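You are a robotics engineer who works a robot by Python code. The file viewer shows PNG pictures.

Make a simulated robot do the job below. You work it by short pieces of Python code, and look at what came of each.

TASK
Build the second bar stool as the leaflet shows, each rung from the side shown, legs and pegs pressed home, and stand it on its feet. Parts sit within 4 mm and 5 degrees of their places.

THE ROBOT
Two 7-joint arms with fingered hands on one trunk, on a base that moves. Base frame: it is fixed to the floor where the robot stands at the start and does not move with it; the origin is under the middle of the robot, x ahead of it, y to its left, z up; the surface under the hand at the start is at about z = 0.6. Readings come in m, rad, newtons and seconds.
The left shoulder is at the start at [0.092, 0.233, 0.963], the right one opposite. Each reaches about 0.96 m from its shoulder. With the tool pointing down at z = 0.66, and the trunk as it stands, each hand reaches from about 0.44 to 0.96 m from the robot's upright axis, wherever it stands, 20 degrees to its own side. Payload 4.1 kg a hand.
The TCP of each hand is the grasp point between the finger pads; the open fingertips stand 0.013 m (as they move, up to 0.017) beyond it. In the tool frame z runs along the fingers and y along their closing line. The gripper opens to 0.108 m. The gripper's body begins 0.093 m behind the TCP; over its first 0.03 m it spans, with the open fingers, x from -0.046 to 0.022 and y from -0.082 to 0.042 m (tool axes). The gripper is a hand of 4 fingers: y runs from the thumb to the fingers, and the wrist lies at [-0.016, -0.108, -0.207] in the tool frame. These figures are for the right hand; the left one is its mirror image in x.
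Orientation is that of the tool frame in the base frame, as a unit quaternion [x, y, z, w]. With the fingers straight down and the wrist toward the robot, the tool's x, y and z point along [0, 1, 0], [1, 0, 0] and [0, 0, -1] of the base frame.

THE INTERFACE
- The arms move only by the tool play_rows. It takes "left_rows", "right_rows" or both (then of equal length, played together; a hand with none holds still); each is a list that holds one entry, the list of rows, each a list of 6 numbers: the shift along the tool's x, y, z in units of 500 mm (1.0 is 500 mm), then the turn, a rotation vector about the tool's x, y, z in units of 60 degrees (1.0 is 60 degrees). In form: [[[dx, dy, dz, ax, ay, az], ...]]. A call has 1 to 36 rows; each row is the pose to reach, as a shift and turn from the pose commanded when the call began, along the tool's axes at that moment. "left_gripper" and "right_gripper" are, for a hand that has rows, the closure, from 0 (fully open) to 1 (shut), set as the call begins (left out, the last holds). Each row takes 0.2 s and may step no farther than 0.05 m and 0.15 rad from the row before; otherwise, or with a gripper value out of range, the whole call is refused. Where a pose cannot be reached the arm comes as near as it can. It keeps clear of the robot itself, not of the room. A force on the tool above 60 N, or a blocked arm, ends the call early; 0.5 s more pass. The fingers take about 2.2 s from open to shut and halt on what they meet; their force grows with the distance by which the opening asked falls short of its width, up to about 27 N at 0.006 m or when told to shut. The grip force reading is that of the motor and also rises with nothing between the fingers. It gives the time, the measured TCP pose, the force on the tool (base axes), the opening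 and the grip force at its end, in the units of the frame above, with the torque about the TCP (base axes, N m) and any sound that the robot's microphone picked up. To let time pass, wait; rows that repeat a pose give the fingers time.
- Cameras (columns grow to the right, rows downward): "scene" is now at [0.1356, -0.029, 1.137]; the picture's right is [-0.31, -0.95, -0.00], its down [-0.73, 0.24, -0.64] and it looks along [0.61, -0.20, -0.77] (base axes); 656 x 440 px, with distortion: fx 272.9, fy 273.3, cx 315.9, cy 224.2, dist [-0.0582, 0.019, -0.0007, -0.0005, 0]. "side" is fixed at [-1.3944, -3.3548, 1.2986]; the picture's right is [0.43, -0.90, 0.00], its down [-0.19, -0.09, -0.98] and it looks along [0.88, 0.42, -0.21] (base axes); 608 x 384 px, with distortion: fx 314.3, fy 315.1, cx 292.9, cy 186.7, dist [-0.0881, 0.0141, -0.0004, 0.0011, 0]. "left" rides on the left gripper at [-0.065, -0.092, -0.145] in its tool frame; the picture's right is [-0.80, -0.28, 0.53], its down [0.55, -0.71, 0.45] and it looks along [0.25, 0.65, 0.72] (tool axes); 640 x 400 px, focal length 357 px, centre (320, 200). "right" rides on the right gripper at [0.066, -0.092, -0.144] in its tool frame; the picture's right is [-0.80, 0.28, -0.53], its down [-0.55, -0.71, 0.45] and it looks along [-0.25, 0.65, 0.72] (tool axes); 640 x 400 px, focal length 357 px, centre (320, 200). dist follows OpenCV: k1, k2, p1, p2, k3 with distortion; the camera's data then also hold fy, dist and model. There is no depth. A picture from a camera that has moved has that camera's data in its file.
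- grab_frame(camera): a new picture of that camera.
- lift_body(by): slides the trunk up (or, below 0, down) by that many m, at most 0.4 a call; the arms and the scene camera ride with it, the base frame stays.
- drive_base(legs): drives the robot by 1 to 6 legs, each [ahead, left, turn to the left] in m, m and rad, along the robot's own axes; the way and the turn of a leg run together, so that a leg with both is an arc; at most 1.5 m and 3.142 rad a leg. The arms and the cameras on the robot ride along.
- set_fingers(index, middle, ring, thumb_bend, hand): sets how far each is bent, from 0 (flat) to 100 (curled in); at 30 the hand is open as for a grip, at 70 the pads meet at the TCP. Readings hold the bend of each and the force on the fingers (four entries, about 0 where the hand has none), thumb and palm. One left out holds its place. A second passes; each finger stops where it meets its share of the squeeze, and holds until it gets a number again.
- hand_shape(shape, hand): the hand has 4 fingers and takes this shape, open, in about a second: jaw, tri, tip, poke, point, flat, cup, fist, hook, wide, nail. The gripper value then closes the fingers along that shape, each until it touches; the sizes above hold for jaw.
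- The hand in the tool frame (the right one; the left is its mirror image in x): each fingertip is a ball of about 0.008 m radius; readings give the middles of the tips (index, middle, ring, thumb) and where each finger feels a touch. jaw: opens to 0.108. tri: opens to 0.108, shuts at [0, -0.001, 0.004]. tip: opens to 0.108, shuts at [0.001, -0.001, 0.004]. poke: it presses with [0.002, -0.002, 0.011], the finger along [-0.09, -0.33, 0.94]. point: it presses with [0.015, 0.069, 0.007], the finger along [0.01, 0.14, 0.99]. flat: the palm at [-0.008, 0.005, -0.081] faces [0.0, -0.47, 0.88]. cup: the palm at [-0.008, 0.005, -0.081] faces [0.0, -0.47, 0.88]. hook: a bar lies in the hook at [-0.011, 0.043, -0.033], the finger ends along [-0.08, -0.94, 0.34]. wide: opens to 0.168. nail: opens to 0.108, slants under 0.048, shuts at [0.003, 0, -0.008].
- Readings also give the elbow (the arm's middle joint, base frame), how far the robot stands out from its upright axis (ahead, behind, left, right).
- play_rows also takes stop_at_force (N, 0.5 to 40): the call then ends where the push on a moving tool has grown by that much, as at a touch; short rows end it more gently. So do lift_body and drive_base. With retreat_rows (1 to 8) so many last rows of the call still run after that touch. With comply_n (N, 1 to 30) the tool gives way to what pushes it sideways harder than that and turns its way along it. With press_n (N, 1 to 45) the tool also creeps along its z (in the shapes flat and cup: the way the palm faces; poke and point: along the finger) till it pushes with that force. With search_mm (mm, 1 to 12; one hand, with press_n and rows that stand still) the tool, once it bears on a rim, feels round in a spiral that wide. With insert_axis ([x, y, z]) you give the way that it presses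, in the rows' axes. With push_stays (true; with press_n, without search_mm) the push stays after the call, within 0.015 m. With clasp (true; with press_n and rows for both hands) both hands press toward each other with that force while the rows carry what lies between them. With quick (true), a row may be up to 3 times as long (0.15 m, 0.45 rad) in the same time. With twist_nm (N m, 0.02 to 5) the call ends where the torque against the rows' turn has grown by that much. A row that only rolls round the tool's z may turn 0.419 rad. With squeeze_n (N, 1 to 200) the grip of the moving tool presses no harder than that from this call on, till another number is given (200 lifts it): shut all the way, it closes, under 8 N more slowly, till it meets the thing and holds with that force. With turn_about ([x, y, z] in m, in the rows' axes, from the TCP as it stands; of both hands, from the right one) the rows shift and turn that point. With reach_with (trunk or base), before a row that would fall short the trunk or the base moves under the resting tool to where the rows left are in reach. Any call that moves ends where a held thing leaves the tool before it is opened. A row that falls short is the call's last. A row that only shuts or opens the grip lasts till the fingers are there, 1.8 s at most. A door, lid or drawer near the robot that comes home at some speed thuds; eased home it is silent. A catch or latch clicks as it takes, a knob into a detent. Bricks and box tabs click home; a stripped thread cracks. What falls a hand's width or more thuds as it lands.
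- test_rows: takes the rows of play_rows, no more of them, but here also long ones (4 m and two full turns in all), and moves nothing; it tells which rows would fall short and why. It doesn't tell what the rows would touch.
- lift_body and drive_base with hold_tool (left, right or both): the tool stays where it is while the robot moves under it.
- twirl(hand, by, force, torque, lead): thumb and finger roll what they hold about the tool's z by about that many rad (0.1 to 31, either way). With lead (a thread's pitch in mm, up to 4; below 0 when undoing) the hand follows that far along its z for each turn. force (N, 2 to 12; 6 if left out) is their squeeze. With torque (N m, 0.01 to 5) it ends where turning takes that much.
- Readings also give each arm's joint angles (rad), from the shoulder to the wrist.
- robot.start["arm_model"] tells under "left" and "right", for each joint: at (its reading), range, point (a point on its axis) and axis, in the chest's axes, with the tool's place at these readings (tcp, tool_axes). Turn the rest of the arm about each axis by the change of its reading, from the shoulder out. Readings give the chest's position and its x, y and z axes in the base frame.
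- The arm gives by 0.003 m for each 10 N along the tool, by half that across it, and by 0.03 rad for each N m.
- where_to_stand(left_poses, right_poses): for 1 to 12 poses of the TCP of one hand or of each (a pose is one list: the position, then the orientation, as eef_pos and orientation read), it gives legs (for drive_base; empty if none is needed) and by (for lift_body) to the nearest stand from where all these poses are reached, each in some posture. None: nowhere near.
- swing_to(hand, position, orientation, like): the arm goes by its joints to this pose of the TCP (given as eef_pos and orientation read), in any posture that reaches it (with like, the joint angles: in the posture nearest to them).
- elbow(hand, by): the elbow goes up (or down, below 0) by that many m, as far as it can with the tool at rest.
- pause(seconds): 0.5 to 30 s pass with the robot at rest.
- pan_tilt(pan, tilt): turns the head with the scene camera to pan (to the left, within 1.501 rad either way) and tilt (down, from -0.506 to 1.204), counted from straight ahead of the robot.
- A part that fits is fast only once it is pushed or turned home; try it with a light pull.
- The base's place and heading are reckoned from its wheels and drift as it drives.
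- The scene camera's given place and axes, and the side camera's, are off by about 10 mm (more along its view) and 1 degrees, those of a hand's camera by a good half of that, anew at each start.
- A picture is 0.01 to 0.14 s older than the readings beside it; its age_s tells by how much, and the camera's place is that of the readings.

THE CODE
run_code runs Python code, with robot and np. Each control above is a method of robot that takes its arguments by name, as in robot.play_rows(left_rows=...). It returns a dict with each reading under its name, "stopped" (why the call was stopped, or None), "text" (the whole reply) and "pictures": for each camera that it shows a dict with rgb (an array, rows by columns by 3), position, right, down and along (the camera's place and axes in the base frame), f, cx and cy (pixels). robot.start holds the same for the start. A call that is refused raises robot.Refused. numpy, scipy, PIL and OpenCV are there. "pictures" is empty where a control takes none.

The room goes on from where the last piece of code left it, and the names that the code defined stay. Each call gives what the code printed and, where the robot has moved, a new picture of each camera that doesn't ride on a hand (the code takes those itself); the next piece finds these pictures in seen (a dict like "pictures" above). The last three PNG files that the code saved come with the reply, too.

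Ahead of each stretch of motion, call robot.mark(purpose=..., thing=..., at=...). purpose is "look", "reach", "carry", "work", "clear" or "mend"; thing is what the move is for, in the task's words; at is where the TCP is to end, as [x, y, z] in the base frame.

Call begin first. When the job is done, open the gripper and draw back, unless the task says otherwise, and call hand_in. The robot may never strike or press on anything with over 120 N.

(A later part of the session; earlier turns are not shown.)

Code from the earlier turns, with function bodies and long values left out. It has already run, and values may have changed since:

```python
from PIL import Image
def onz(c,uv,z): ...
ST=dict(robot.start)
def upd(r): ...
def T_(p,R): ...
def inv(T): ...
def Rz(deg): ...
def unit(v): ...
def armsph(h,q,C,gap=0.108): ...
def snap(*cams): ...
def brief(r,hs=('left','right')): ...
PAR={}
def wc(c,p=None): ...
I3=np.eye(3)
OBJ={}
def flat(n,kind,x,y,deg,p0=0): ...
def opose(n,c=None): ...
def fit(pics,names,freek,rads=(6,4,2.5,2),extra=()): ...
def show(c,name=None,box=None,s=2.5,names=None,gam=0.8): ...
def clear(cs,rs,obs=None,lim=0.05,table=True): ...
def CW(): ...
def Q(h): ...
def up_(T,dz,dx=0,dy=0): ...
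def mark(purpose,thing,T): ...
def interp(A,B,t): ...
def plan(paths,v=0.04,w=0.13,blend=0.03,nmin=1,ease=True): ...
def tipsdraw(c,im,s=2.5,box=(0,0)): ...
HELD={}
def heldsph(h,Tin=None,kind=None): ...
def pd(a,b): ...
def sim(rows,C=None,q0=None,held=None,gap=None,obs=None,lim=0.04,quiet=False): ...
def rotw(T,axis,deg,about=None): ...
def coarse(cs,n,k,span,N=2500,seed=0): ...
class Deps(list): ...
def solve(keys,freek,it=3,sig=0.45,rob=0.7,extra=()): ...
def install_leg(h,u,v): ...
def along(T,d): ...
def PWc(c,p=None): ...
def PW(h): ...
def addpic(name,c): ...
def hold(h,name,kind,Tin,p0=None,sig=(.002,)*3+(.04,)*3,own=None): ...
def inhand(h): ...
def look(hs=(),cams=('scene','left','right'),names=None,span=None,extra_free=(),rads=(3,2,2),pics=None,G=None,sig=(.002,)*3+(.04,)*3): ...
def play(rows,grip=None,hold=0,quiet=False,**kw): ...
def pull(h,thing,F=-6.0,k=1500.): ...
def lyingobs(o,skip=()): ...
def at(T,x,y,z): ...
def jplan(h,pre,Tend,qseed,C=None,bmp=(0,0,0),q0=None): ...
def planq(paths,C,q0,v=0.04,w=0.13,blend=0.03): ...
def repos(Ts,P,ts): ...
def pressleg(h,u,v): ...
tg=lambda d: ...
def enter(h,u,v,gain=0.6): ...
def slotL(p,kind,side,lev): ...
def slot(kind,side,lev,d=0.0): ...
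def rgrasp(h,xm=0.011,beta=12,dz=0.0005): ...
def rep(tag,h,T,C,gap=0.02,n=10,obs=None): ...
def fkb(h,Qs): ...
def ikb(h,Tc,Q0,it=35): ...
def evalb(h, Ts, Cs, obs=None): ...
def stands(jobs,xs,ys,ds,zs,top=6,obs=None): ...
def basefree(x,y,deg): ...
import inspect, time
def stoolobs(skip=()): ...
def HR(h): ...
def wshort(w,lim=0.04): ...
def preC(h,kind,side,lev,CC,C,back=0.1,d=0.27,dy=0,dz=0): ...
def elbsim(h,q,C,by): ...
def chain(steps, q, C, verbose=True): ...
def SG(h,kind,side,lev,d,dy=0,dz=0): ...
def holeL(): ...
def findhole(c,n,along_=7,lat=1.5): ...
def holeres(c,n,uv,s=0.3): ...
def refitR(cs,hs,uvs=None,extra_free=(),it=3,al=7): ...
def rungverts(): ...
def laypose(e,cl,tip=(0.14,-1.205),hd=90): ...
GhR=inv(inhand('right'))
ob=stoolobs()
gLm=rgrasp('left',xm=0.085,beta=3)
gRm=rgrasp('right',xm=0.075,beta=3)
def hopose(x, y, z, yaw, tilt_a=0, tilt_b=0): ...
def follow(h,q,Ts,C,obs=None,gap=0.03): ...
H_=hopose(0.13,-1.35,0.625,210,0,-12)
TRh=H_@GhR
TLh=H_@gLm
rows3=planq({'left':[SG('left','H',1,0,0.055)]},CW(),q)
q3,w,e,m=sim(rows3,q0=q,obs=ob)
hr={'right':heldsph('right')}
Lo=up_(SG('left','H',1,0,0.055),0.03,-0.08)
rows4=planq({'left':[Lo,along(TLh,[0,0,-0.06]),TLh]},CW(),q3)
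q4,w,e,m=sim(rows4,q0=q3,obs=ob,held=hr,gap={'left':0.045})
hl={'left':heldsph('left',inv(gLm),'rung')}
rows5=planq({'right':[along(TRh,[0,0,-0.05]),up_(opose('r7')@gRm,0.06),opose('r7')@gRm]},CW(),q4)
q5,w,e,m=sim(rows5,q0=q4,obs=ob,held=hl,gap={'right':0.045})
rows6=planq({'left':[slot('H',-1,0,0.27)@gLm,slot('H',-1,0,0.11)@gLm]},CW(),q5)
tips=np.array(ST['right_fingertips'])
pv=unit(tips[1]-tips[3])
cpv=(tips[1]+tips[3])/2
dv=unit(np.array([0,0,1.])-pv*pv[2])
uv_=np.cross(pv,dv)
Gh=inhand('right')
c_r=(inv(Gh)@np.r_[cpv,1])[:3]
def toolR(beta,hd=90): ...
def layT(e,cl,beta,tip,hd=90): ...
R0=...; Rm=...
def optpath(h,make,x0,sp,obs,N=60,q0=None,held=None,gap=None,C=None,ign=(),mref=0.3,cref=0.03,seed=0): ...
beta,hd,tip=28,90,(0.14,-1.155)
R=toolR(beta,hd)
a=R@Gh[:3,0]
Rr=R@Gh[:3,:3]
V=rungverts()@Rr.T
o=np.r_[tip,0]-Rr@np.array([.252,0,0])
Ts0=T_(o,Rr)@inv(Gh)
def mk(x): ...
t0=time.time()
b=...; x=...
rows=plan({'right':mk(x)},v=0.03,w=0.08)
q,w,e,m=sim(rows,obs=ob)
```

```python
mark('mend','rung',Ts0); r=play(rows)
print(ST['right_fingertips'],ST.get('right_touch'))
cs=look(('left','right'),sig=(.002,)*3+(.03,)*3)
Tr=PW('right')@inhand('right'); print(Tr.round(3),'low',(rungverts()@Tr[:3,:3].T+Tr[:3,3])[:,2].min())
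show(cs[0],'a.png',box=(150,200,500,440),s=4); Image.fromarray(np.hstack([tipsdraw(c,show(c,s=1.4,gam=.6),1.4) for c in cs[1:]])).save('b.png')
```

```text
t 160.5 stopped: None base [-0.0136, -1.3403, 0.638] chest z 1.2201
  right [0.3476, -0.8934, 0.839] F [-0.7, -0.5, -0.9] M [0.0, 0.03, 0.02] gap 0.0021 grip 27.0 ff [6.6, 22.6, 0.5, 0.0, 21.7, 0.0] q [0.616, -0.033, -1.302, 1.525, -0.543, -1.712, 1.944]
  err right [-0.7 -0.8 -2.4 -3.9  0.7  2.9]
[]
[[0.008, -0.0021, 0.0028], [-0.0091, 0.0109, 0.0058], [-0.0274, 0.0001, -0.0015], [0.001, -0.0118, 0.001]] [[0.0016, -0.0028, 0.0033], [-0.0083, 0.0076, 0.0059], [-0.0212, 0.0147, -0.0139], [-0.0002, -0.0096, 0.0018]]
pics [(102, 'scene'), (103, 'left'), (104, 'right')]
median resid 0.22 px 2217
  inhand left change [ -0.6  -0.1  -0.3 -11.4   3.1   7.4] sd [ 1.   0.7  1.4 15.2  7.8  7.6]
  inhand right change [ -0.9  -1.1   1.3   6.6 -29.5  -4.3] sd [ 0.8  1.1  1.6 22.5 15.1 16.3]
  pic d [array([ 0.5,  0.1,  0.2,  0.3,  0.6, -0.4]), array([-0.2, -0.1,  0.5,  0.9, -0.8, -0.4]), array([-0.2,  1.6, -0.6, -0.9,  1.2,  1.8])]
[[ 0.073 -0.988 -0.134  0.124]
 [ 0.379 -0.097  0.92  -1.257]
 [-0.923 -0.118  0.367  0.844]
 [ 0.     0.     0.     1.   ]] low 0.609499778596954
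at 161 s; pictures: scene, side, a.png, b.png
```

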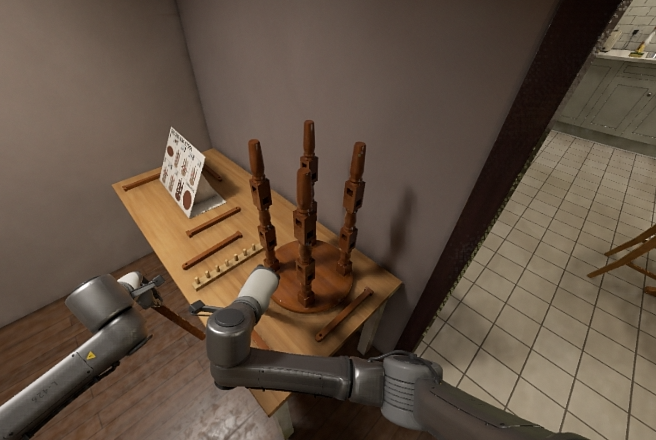

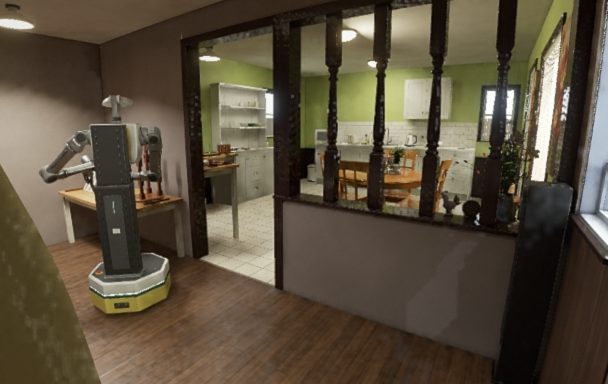

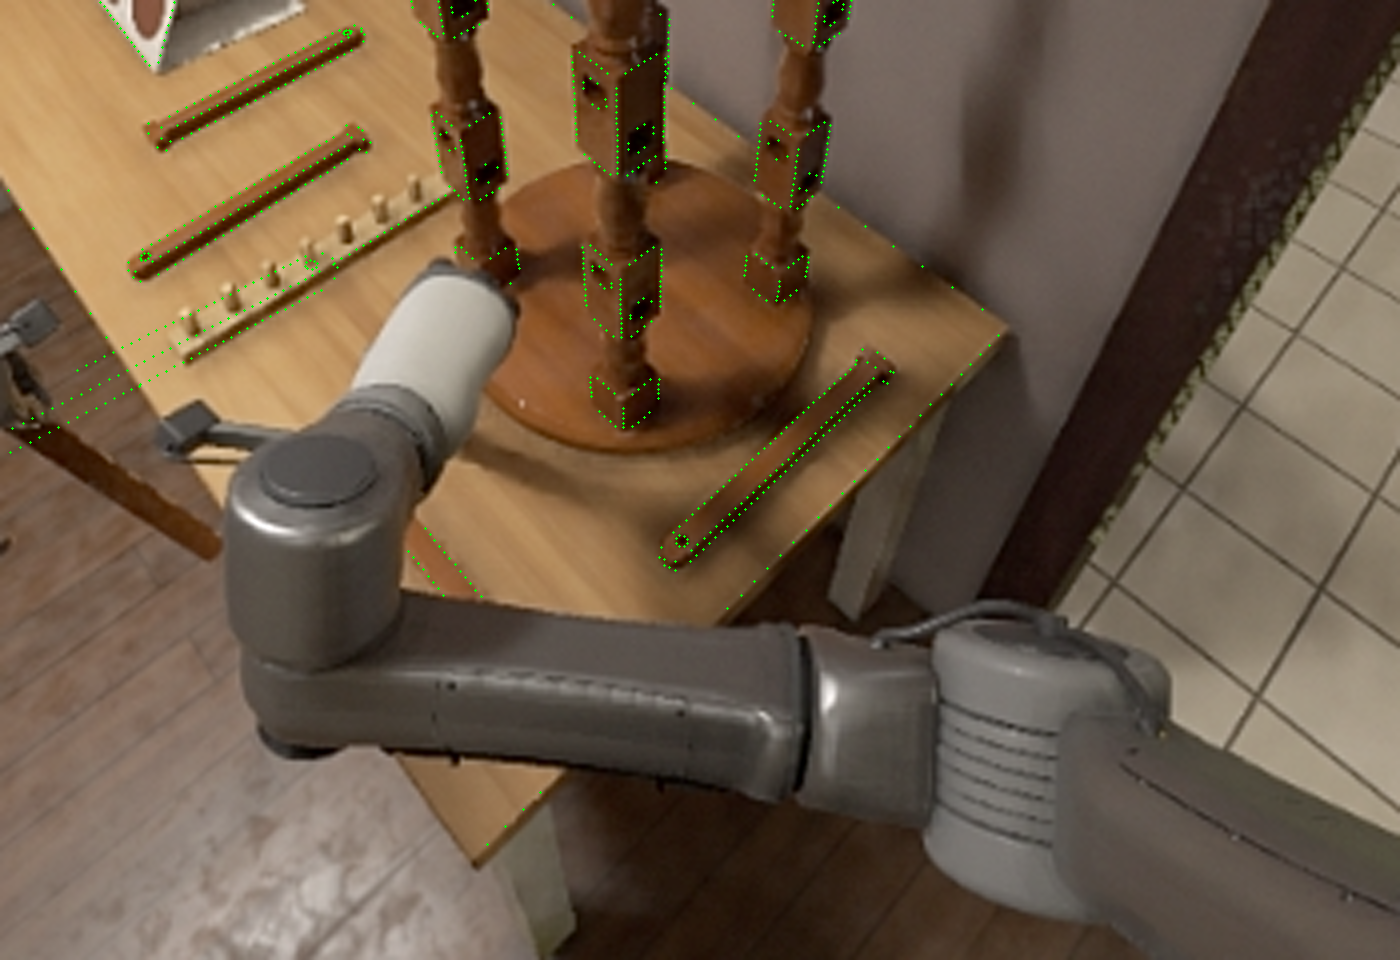

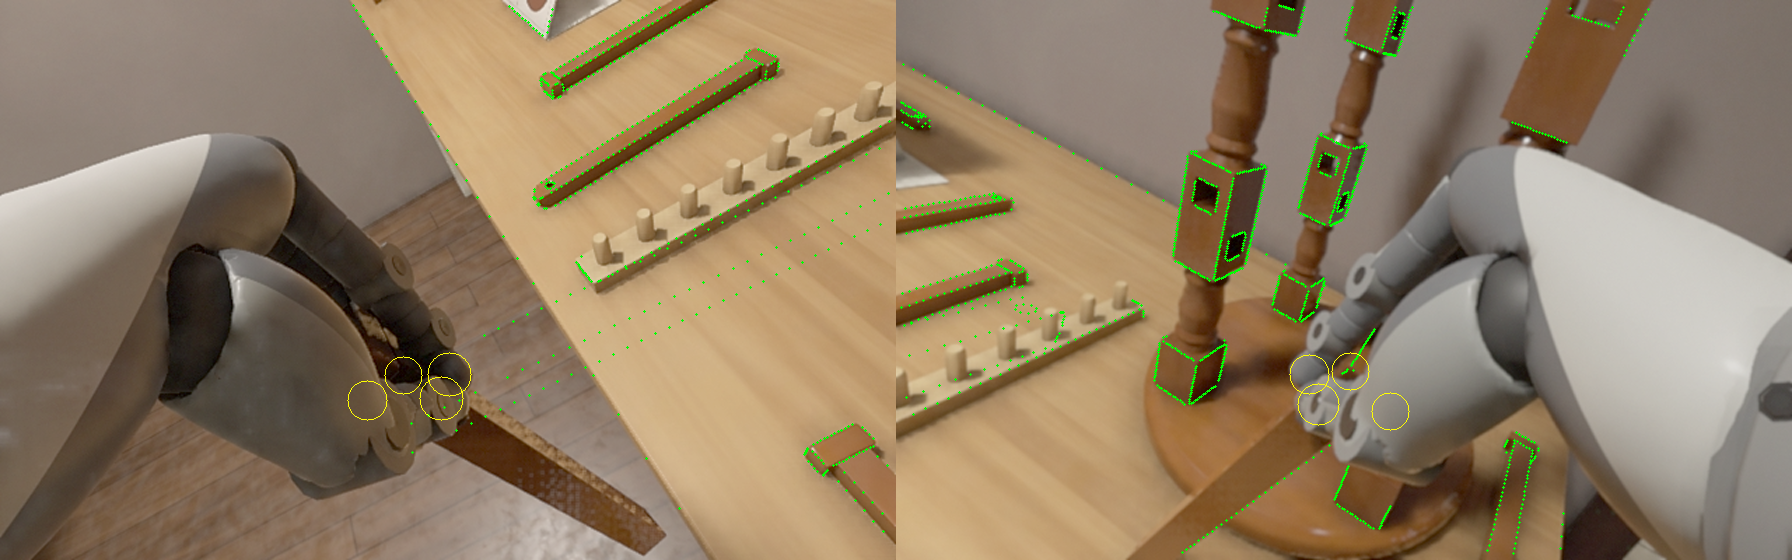

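```python
T1=up_(PW('right'),-0.0125); mark('mend','rung',T1)
r=play({'right':[interp(PW('right'),T1,t) for t in (0.4,0.7,1)]},stop_at_force=2.0)
print(ST['left_fingertips'],ST.get('left_touch'),ST['left_finger forces'])
r=upd(robot.set_fingers(index=50,ring=50,hand='right')); brief(r,('right',)); print(ST['right_fingertips'],ST.get('right_touch'),ST['right_bend'])
cs=snap('scene','left','right')
Image.fromarray(np.hstack([tipsdraw(c,show(c,s=1.4,gam=.6),1.4) for c in cs[1:]])).save('b.png')
```

```text
t 161.8 stopped: stopped in row 3 (right hand): the force on the tool changed by as much as was asked; the commanded pose now lies on the row's line, as far along as the tool got base [-0.0136, -1.3403, 0.638] chest z 1.2203
  right [0.3494, -0.8935, 0.8303] F [1.0, 0.0, -0.3] M [-0.01, 0.0, 0.0] gap 0.0027 grip 27.0 ff [5.3, 22.0, 0.9, 0.0, 21.5, 0.0] q [0.63, -0.021, -1.328, 1.515, -0.52, -1.71, 1.979]
  err right [-1.7 -0.7 -5.2 -1.7  1.6 -1.8]
["stopped in row 3 (right hand): the force on the tool changed by as much as was asked; the commanded pose now lies on the row's line, as far along as the tool got"]
[[-0.0079, -0.0073, 0.001], [0.008, 0.0134, 0.0075], [0.0283, 0.0022, -0.0009], [0.0004, -0.0116, 0.0029]] [[-0.0023, -0.0072, 0.0011], [0.0081, 0.0087, 0.0066], None, [0.0001, -0.0096, 0.0019]] [8.5, 18.8, 0.0, 0.1, 20.5, 0.1]
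t 163.8 stopped: None base [-0.0136, -1.3403, 0.638] chest z 1.2204
  right [0.349, -0.895, 0.8304] F [0.2, 0.8, -0.8] M [-0.04, 0.01, 0.04] gap 0.0236 grip 22.7 ff [0.0, 22.3, 0.0, 0.0, 22.4, 0.0] q [0.628, -0.019, -1.328, 1.518, -0.52, -1.71, 1.979]
[[0.0096, 0.0248, 0.0064], [-0.0087, 0.0113, 0.0059], [-0.0282, 0.0306, 0.0017], [0.0003, -0.0111, 0.0015]] [None, [-0.0087, 0.0075, 0.006], None, [0.0005, -0.0098, 0.0027]] [55.0, 66.0, 53.0, 64.0]
pics [(105, 'scene'), (106, 'left'), (107, 'right')]
at 164 s; pictures: scene, side, b.png
```

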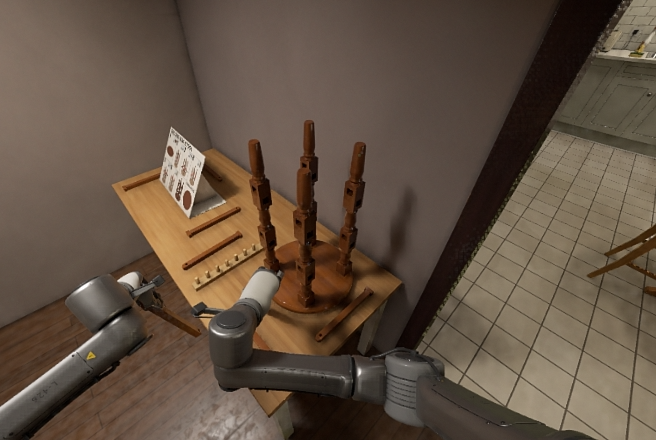

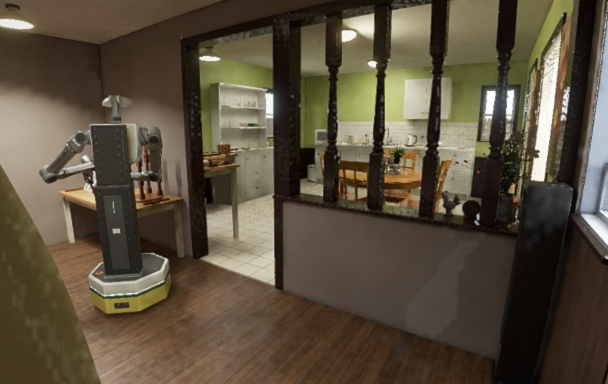

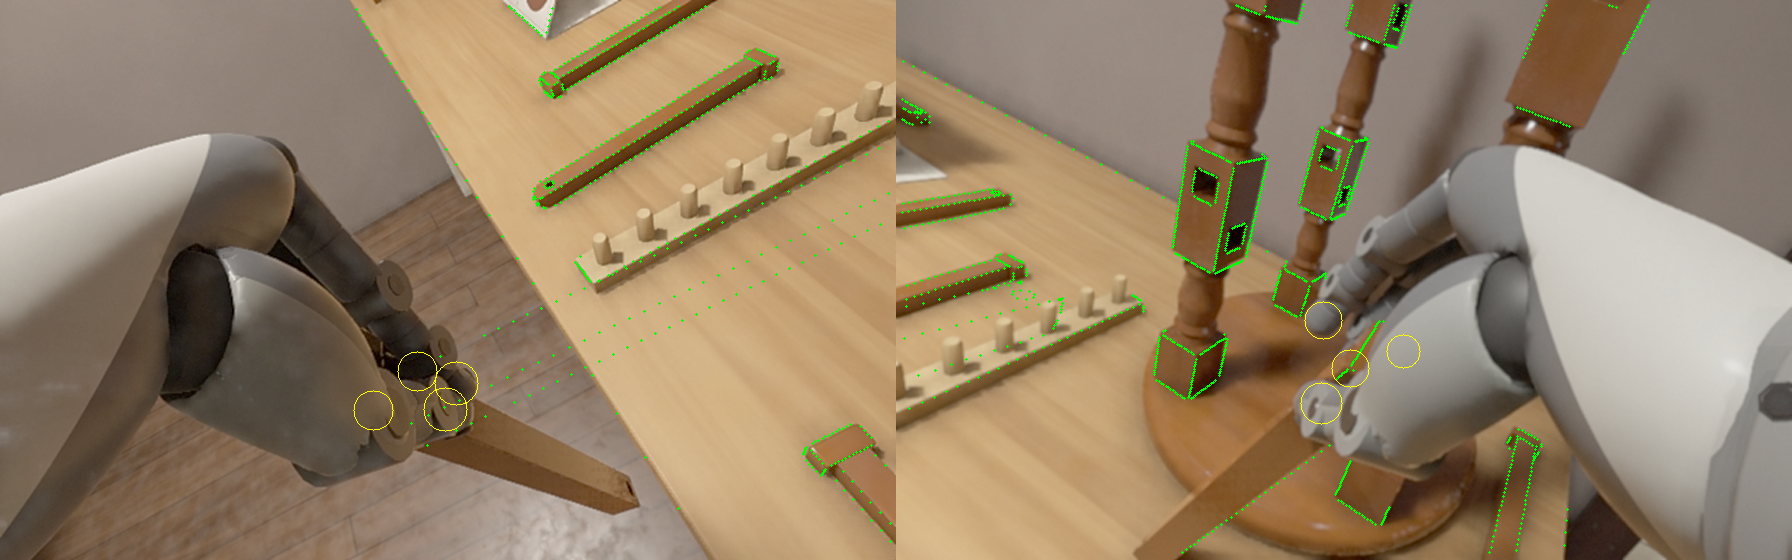

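```python
Gh=inhand('right'); Tr=PW('right')@Gh; tipw=(Tr@np.array([.252,0,0,1]))[:3]; e0=np.degrees(np.arcsin(-Tr[2,0]))
P0=PW('right')@np.r_[cpv,1]; hd0=np.degrees(np.arctan2(Tr[1,0],Tr[0,0]))
es=np.linspace(e0,0,10)[1:]
pR=[layT(e_,-0.001 if e_>5 else 0.002,28+(10-28)*(1-e_/e0),tipw[:2],90+(hd0-90)*e_/e0) for e_ in es]
L0=PW('left'); L1=up_(L0,0.045); L2=at(L0,0.02,-1.04,0.868); L3=at(L0,0.10,-1.03,0.862)
rows=plan({'right':pR,'left':[L1,L2,L3]},v=0.022)
n=len(rows['right']); print(n,tipw,e0,hd0,pR[-1][:3,3])
GL0=T_([0.005,0,-0.02],np.c_[[0,0,1],[0,1,0],[-1,0,0]])
q,w,e,m=sim(rows,obs=ob,held={'left':heldsph('left',GL0,'rung')},gap={'right':0.03})
if w.get('l-r',(1,))[0]>0.015 and min(m.values())>0.08:
    mark('mend','rung',pR[-1]); r=play(rows)
    print(ST['right_fingertips'],ST.get('right_touch')); print(ST['left_fingertips'],ST.get('left_touch'))
    cs=snap('scene','left','right')
    Image.fromarray(np.hstack([tipsdraw(c,show(c,s=1.4,gam=.6,names=[]),1.4) for c in cs[1:]])).save('b.png')
```

```text
14 [ 0.1436 -1.1615  0.6046] 67.24450771272784 79.1656585306838 [ 0.1414 -1.3944  0.6193]
  sim right 14 rows err 0.0001 margin 0.16 [ 0.39  0.14 -1.51  1.37 -0.49 -1.59  2.06] elb [ 0.17 -1.76  0.87]
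  sim left 14 rows err 0.0002 margin 0.25 [ 0.52  0.65 -0.57  1.77  0.2  -1.53  1.47] elb [-0.28 -1.23  0.97]
    {'l:held-table': (0.021, 17, 0), 'r:body': (0.009, 20, 2), 'r:r6': (0.024, 8, 13), 'r:r7': (0.028, 2, 13), 'r:table': (0.031, 8, 13)}
t 167.1 stopped: None base [-0.0136, -1.3403, 0.638] chest z 1.2216
  right [0.3399, -1.0433, 0.6199] F [-0.1, -0.9, 6.4] M [0.06, 0.09, -0.04] gap 0.0236 grip 23.2 ff [0.0, 23.9, 0.1, 0.0, 23.8, 0.1] q [0.445, 0.147, -1.581, 1.389, -0.414, -1.634, 2.112]
  left [0.3582, -0.68, 0.8631] F [0.1, -0.3, -0.9] M [0.04, -0.01, 0.0] gap 0.0 grip 26.4 ff [0.1, 17.2, 17.8, 0.1, 36.2, 0.0] q [0.511, 0.654, -0.564, 1.784, 0.201, -1.538, 1.468]
  err right [ 1.8 -0.3 -0.6  6.  -4.   2.4]
  err left [-0.5  2.4 -1.1 -0.4  0.4 -1.2]
[]
[[0.0096, 0.0248, 0.0064], [-0.0087, 0.0113, 0.0059], [-0.0282, 0.0306, 0.0017], [0.0003, -0.0111, 0.0015]] [None, [-0.008, 0.0089, 0.0069], None, [-0.0025, -0.0113, 0.0062]]
[[-0.0079, -0.0073, 0.001], [0.0115, 0.0112, 0.0077], [0.0269, 0.0005, -0.0007], [-0.0012, -0.0119, 0.0032]] [None, [0.0107, 0.0056, 0.0084], [0.0243, -0.0005, -0.0001], [0.0034, -0.012, 0.0072]]
pics [(108, 'scene'), (109, 'left'), (110, 'right')]
at 167 s; pictures: scene, side, b.png
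```

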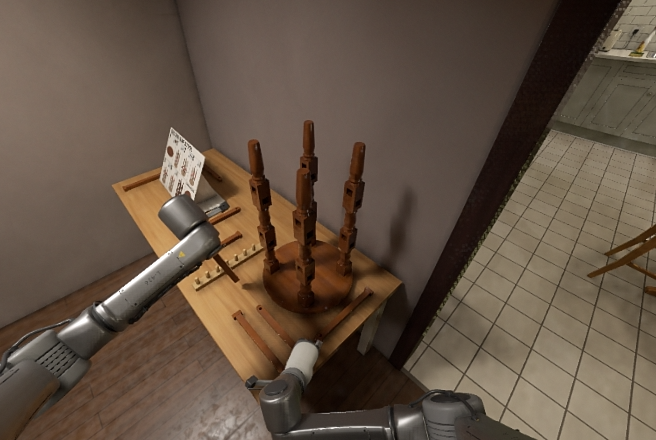

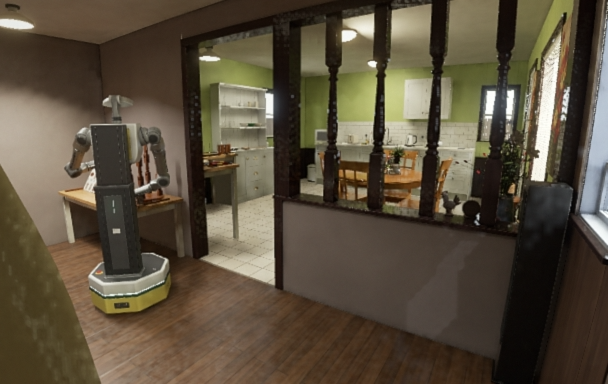

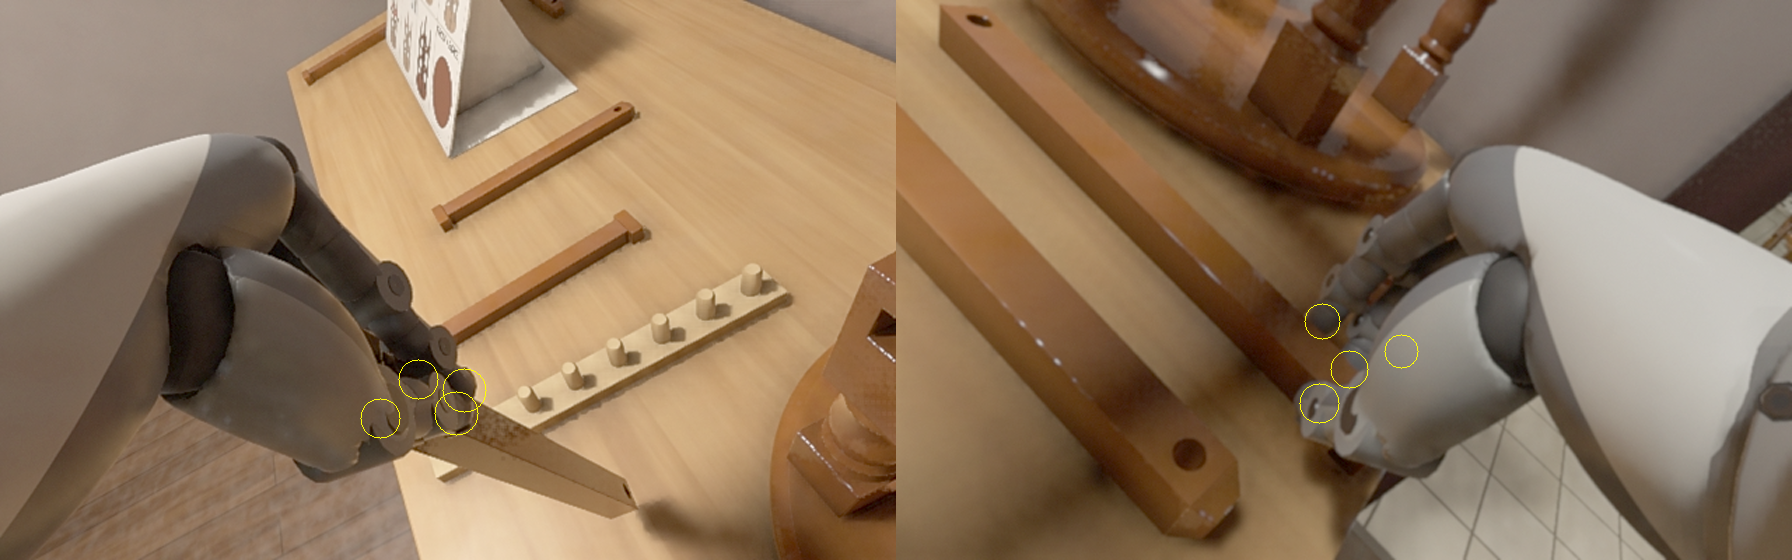

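```python
for h in('left','right'): OBJ[HELD[h]]['p1']=cs[0]['id']
Tr=laypose(0,0,(0.143,-1.16),90); flat('r5b','rung',Tr[0,3],Tr[1,3],90,p0=cs[0]['id']); HELD.pop('right')
c=wc(cs[2]); P=onz(c,np.array([(980-896)/1.4,20/1.4]),0.6197); P2=onz(c,np.array([(1300-896)/1.4,320/1.4]),0.6197); hd_=np.arctan2(P[1]-P2[1],P[0]-P2[0]); print(P,P2,np.degrees(hd_))
PAR['r5b']=np.array([P[0]-0.2333*np.cos(hd_),P[1]-0.2333*np.sin(hd_),hd_])
print(coarse([cs[0],cs[2]],'r5b','r5b',[.004,.003,.02],1500))
best=[]
for roll in (-45,-30,-15,0,15,30):
    xa=unit(np.array([-0.03,-0.06,0.99])); za=np.array([-np.cos(np.radians(roll)),-np.sin(np.radians(roll)),0]); za=unit(za-xa*(za@xa)); G0=T_([0.009,-0.002,-0.012],np.c_[xa,np.cross(za,xa),za])
    k=hold('left','r2.hang','rung',G0,p0=cs[0]['id'],own=cs[1],sig=(.006,)*3+(.2,)*3)
    s=coarse([cs[0],cs[1]],k,k,[.004,.004,.006,.05,.05,.12],1500)[1]; best.append((s,inhand('left').copy())); print(roll,s,inhand('left')[:3,[0,2,3]].T.round(3).tolist())
G0=max(best,key=lambda b:b[0])[1]; k=hold('left','r2.hang','rung',G0,p0=cs[0]['id'],own=cs[1],sig=(.004,)*3+(.1,)*3)
for i in range(3): sd=fit(cs,None,[k,'r5b'],(3,2))
print(inhand('left').round(4),PAR['r5b']); Gi=inv(inhand('left')); print('left tips in rung frame',((np.array(ST['left_fingertips'])@Gi[:3,:3].T+Gi[:3,3])*1000).round(1).tolist())
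Tr=PW('left')@inhand('left'); print(Tr.round(3),'low',(rungverts()@Tr[:3,:3].T+Tr[:3,3])[:,2].min())
show(cs[1],'a.png',box=(220,180,500,400),s=4.5,names=[k],gam=0.6); show(cs[0],'b.png',box=(180,220,340,380),s=6,gam=0.7)
```

```text
[ 0.1449 -1.1741  0.6197] [ 0.1513 -1.3692  0.6197] 91.88548169551902
(np.float64(285.16792836990487), np.float64(453.8000403024299))
-45 283.60993422328465 [[-0.031, -0.039, 0.999], [-0.577, 0.816, 0.014], [0.011, -0.005, -0.006]]
-30 297.60476266055537 [[-0.015, -0.008, 1.0], [-0.898, 0.441, -0.009], [0.013, -0.006, -0.003]]
-15 382.05488567381013 [[-0.005, -0.018, 1.0], [-1.0, 0.031, -0.004], [0.008, -0.008, -0.006]]
0 473.4953999649221 [[-0.038, -0.045, 0.998], [-0.992, -0.12, -0.043], [0.012, -0.004, -0.014]]
15 596.5095943974045 [[-0.019, -0.025, 1.0], [-0.992, -0.125, -0.022], [0.011, -0.006, -0.014]]
30 423.38127902393876 [[-0.021, -0.025, 0.999], [-0.961, -0.276, -0.027], [0.01, -0.004, -0.016]]
median resid 0.27 px 1992
median resid 0.27 px 1984
median resid 0.27 px 1981
[[-0.0236 -0.1327 -0.9909  0.011 ]
 [-0.0256  0.9909 -0.1321 -0.0055]
 [ 0.9994  0.0222 -0.0268 -0.0123]
 [ 0.      0.      0.      1.    ]] [ 0.1435 -1.4104  1.576 ]
left tips in rung frame [[13.8, 1.1, 18.6], [19.5, 17.0, -3.2], [11.1, 4.1, -16.9], [15.9, -4.3, 12.5]]
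[[ 0.221  0.189  0.957  0.086]
 [-0.016  0.982 -0.19  -1.036]
 [-0.975  0.026  0.22   0.873]
 [ 0.     0.     0.     1.   ]] low 0.626105428104971
at 167 s; pictures: a.png, b.png
```

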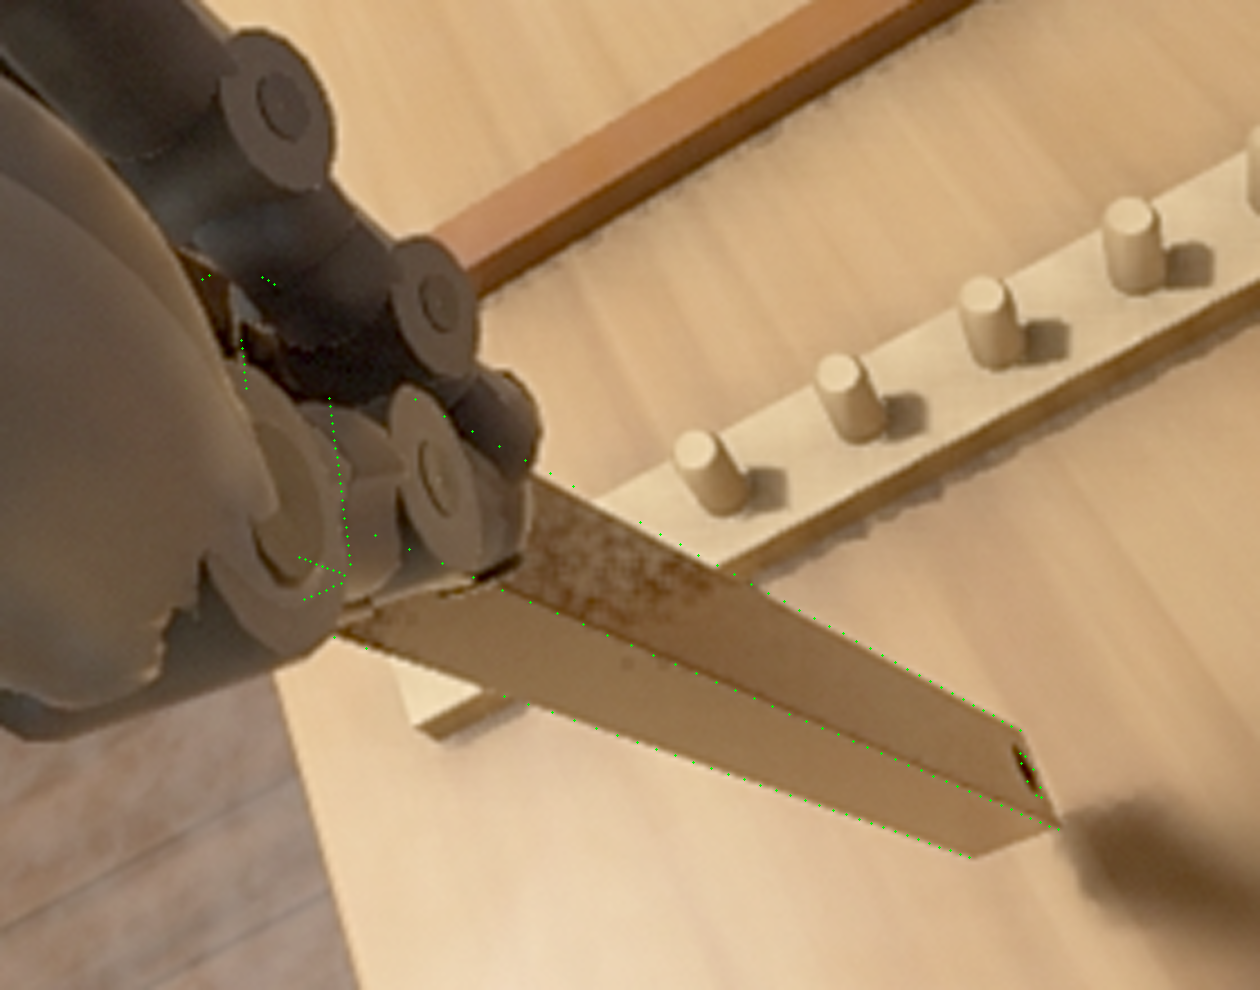

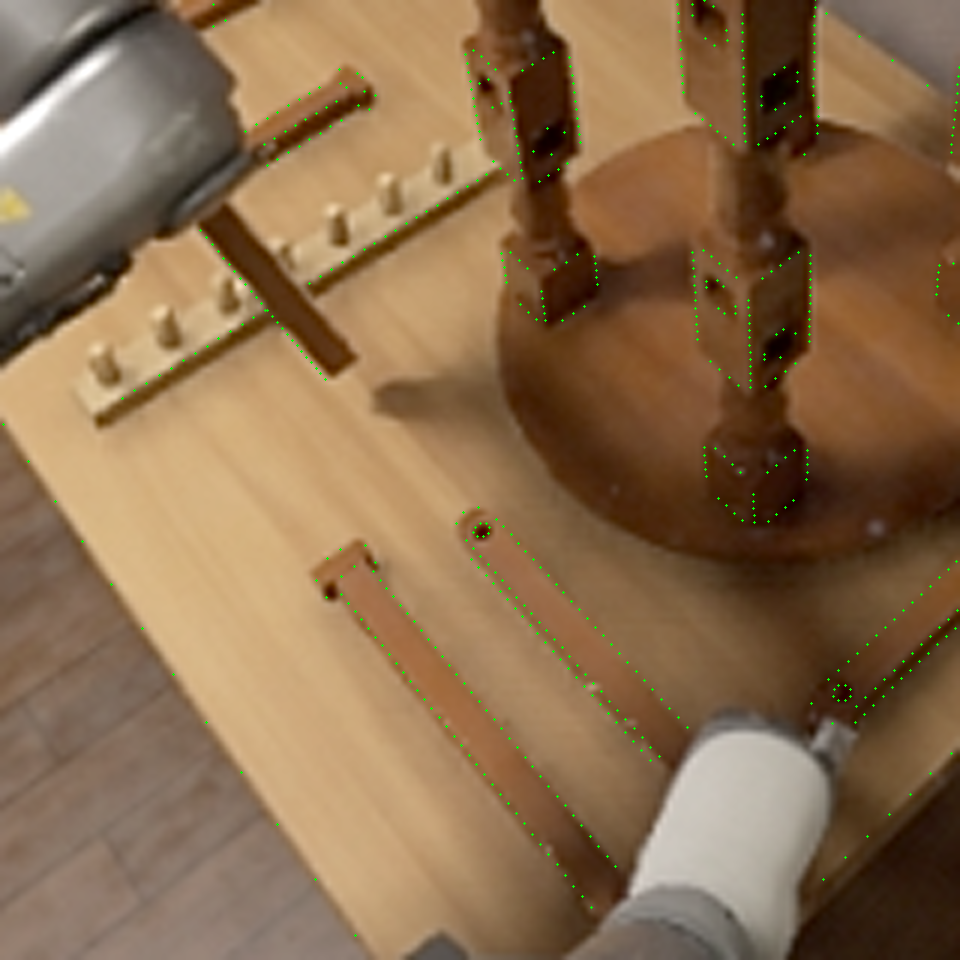

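```python
gRm=rgrasp('right',xm=0.09,beta=6,dz=0.001); gLm=rgrasp('left',xm=0.09,beta=6,dz=0.001); gRh=rgrasp('right',xm=0.09,beta=6,dz=0.0)
GhL=inv(inhand('left')); C=CW(); ob['r5']=(opose('r5b')@T_([.119,0,0],I3),np.array([.133,.012,.01])); res=[]
R0=PW('right'); L0=PW('left'); Rup=up_(R0,0.05)
for x,y in ((0.11,-1.20),(0.11,-1.26),(0.07,-1.22)):
  for psi in (55,70,85):
    for ta in (15,30):
        H_=hopose(x,y,0.63,psi-180,ta,0); TLh=H_@GhL; TRh=H_@gRh
        ql,m2,e2,c2=follow('left',Q('left'),[TLh],C)
        qr,m1,e1,c1=follow('right',Q('right'),[Rup,along(TRh,[0,0,-0.06]),TRh],C)
        qr2,m3,e3,c3=follow('right',qr,[at(interp(TRh,slot('L',1,0,0.27)@gRh,0.4),0.15,-1.40,0.80),slot('L',1,0,0.27)@gRh],C)
        d=pd(armsph('left',ql,C,0.01),armsph('right',qr,C,0.045)).min(); cl_=min([v[0] for v in clear(*armsph('left',ql,C,.01),ob,1).values()]+[v[0] for v in clear(*armsph('right',qr,C,.045),ob,1).values()])
        print(x,y,psi,ta,'m %.2f %.2f %.2f e %.3f %.3f %.3f body %.2f %.2f %.2f d %.3f cl %.3f'%(m2,m1,m3,e2,e1,e3,c2,c1,c3,d,cl_),qr.round(2).tolist(),qr2.round(2).tolist())
```

```text
0.11 -1.2 55 15 m 0.53 0.27 0.22 e 0.000 0.000 0.000 body 0.18 0.05 0.06 d 0.042 cl 0.040 [1.32, 0.13, -2.22, 1.28, -0.68, -0.86, 1.26] [0.65, 0.73, -1.07, 1.82, 0.27, -1.61, 1.94]
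0.11 -1.2 55 30 m 0.45 0.30 0.35 e 0.000 0.000 0.000 body 0.17 0.05 0.08 d 0.042 cl -0.015 [1.26, 0.18, -2.0, 1.14, -0.65, -0.42, 1.25] [0.69, 0.76, -1.13, 1.83, 0.31, -1.59, 2.0]
0.11 -1.2 70 15 m 0.53 0.27 0.31 e 0.000 0.000 0.000 body 0.18 0.05 0.07 d 0.042 cl 0.034 [1.4, 0.14, -2.29, 1.17, -1.1, -0.72, 1.66] [0.69, 0.76, -1.12, 1.83, 0.31, -1.59, 1.99]
0.11 -1.2 70 30 m 0.55 0.31 0.42 e 0.000 0.000 0.000 body 0.18 0.05 0.09 d 0.042 cl -0.033 [1.37, 0.14, -1.98, 0.96, -1.8, -0.23, 2.35] [0.73, 0.79, -1.19, 1.84, 0.34, -1.57, 2.05]
0.11 -1.2 85 15 m 0.53 0.14 0.21 e 0.000 0.000 0.000 body 0.18 0.05 0.08 d 0.042 cl -0.010 [1.48, 0.07, -2.42, 1.02, -1.5, -0.78, 2.12] [0.72, 0.78, -1.17, 1.83, 0.33, -1.58, 2.03]
0.11 -1.2 85 30 m 0.55 0.19 0.36 e 0.000 0.000 0.000 body 0.18 0.05 0.09 d 0.042 cl -0.034 [1.52, -0.03, -2.34, 0.81, -1.99, -0.56, 2.81] [0.55, 0.63, -0.9, 1.79, 0.16, -1.65, 1.79]
0.11 -1.26 55 15 m 0.53 0.27 0.22 e 0.000 0.000 0.000 body 0.18 0.05 0.06 d 0.042 cl 0.044 [1.31, 0.21, -2.26, 1.49, -0.69, -1.0, 1.2] [0.65, 0.73, -1.07, 1.82, 0.28, -1.61, 1.95]
0.11 -1.26 55 30 m 0.54 0.30 0.35 e 0.000 0.000 0.000 body 0.17 0.05 0.08 d 0.042 cl 0.001 [1.29, 0.28, -2.09, 1.39, -0.62, -0.59, 1.22] [0.68, 0.76, -1.12, 1.83, 0.3, -1.6, 1.99]
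0.11 -1.26 70 15 m 0.52 0.22 0.26 e 0.000 0.000 0.000 body 0.18 0.05 0.07 d 0.042 cl 0.059 [1.4, 0.22, -2.34, 1.39, -1.03, -0.84, 1.51] [0.7, 0.77, -1.15, 1.83, 0.32, -1.59, 2.01]
0.11 -1.26 70 30 m 0.54 0.31 0.41 e 0.000 0.000 0.000 body 0.18 0.05 0.09 d 0.042 cl 0.021 [1.29, 0.29, -1.98, 1.22, -1.34, -0.28, 1.76] [0.68, 0.75, -1.11, 1.83, 0.3, -1.6, 1.98]
0.11 -1.26 85 15 m 0.50 0.14 0.18 e 0.000 0.000 0.000 body 0.18 0.05 0.08 d 0.042 cl 0.052 [1.48, 0.17, -2.42, 1.26, -1.42, -0.83, 1.9] [0.75, 0.8, -1.21, 1.84, 0.35, -1.57, 2.06]
0.11 -1.26 85 30 m 0.54 0.28 0.38 e 0.000 0.000 0.000 body 0.18 0.05 0.09 d 0.042 cl -0.024 [1.52, 0.13, -2.29, 1.09, -1.82, -0.52, 2.48] [0.65, 0.73, -1.07, 1.82, 0.28, -1.61, 1.95]
0.07 -1.22 55 15 m 0.53 0.27 0.22 e 0.000 0.000 0.000 body 0.18 0.05 0.06 d 0.042 cl 0.084 [1.31, 0.1, -2.22, 1.38, -0.61, -0.96, 1.16] [0.65, 0.73, -1.07, 1.82, 0.28, -1.61, 1.95]
0.07 -1.22 55 30 m 0.49 0.30 0.35 e 0.000 0.000 0.000 body 0.18 0.05 0.08 d 0.042 cl 0.024 [1.29, 0.15, -2.06, 1.27, -0.52, -0.57, 1.16] [0.68, 0.75, -1.12, 1.83, 0.3, -1.6, 1.99]
0.07 -1.22 70 15 m 0.53 0.27 0.29 e 0.000 0.000 0.000 body 0.18 0.05 0.07 d 0.042 cl 0.074 [1.39, 0.11, -2.29, 1.29, -0.96, -0.78, 1.49] [0.7, 0.77, -1.15, 1.83, 0.32, -1.59, 2.02]
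0.07 -1.22 70 30 m 0.54 0.31 0.42 e 0.000 0.000 0.000 body 0.18 0.05 0.09 d 0.042 cl 0.011 [1.22, 0.19, -1.84, 1.09, -1.32, -0.17, 1.65] [0.7, 0.77, -1.15, 1.83, 0.32, -1.59, 2.01]
0.07 -1.22 85 15 m 0.52 0.17 0.22 e 0.000 0.000 0.000 body 0.18 0.05 0.08 d 0.042 cl 0.019 [1.48, 0.06, -2.4, 1.15, -1.38, -0.77, 1.94] [0.75, 0.8, -1.21, 1.84, 0.35, -1.57, 2.06]
0.07 -1.22 85 30 m 0.55 0.29 0.39 e 0.000 0.000 0.000 body 0.18 0.05 0.09 d 0.042 cl -0.008 [1.53, 0.0, -2.27, 0.96, -1.86, -0.48, 2.6] [0.63, 0.71, -1.03, 1.81, 0.25, -1.62, 1.91]
at 167 s; pictures: none, as the robot has not moved
```

```python
H_=hopose(0.105,-1.26,0.635,66-180,21,0); TLh=H_@GhL; TRh=H_@gRh
R0=PW('right'); Rup=up_(R0,0.05); Rp=along(TRh,[0,0,-0.05])
rows=plan({'right':[Rup,Rp],'left':[TLh]},v=0.035,w=0.12)
rows={'right':[up_(R0,0.0015),up_(R0,0.003)]+rows['right'],'left':[PW('left')]*2+rows['left']}
ob2={k:v for k,v in ob.items() if k!='r5'}
q,w,e,m=sim(rows,obs=ob2,gap={'right':0.045})
if w.get('l-r',(1,))[0]>0.012 and min(m.values())>0.15:
    mark('mend','rung',TRh); r=play(rows,{'right':0.58})
    print(ST['left_fingertips'],ST.get('left_touch'))
    cs=look(('left',),span=[.002,.002,.002,.04,.04,.08],sig=(.003,)*3+(.1,)*3,extra_free=['r5b'])
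    show(cs[0],'a.png',box=(150,200,500,440),s=4); Image.fromarray(np.hstack([tipsdraw(c,show(c,s=1.4,gam=.6),1.4) for c in cs[1:]])).save('b.png')
```

```text
sim right 24 rows err 0.0000 margin 0.28 [ 1.41  0.3  -2.26  1.61 -0.83 -0.82  1.3 ] elb [ 0.33 -1.57  1.16]
  sim left 24 rows err 0.0001 margin 0.47 [ 0.74  0.81 -0.71  1.69  1.56 -1.2  -0.24] elb [-0.26 -1.17  1.05]
    {'l:held-table': (0.026, 17, 0), 'r:table': (0.031, 3, 0), 'r:r7': (0.024, 2, 0), 'r:r6': (0.02, 3, 0), 'l:held-r6': (0.021, 17, 22), 'l-r': (0.036, 42, 23)}
t 172.4 stopped: None base [-0.0136, -1.3403, 0.638] chest z 1.2201
  right [0.3287, -0.9009, 0.8012] F [0.3, -0.4, -0.2] M [0.01, 0.02, 0.01] gap 0.0453 grip 0.1 ff [0.0, 0.0, 0.0, 0.0, 0.0, 0.0] q [1.375, 0.325, -2.211, 1.632, -0.824, -0.798, 1.222]
  left [0.3746, -0.8441, 0.8609] F [0.4, 0.1, -0.6] M [0.0, 0.0, -0.02] gap 0.0 grip 27.4 ff [0.0, 17.4, 19.8, 0.0, 38.4, 0.1] q [0.728, 0.819, -0.691, 1.705, 1.56, -1.215, -0.229]
  err right [ 1.1  0.4  1.1 -0.6  4.3 -7.7]
  err left [ 0.2 -1.   1.3  0.5 -2.6 -2.5]
[]
[[-0.0079, -0.0073, 0.001], [0.01, 0.0106, 0.0079], [0.0269, 0.0005, -0.0007], [0.0002, -0.0121, 0.003]] [None, [0.0106, 0.0058, 0.0072], [0.0227, 0.0002, 0.0009], [0.0029, -0.0118, 0.0062]]
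pics [(111, 'scene'), (112, 'left'), (113, 'right')]
median resid 0.22 px 1976
  inhand left change [  1.2   0.7   1.9 -19.8   2.9 -23.1] sd [ 0.2  0.3  0.4  2.2  2.4 12.7]
  pic d [array([ 0.2,  0. ,  0.4,  0.2,  0.8, -0.1]), array([ 0.2,  0.3,  0.3, -1.8, -1.7, -0.1]), array([-0.7,  0.6, -0.3, -3.6, -0.7,  0.6])]
at 172 s; pictures: scene, side, a.png, b.png
```

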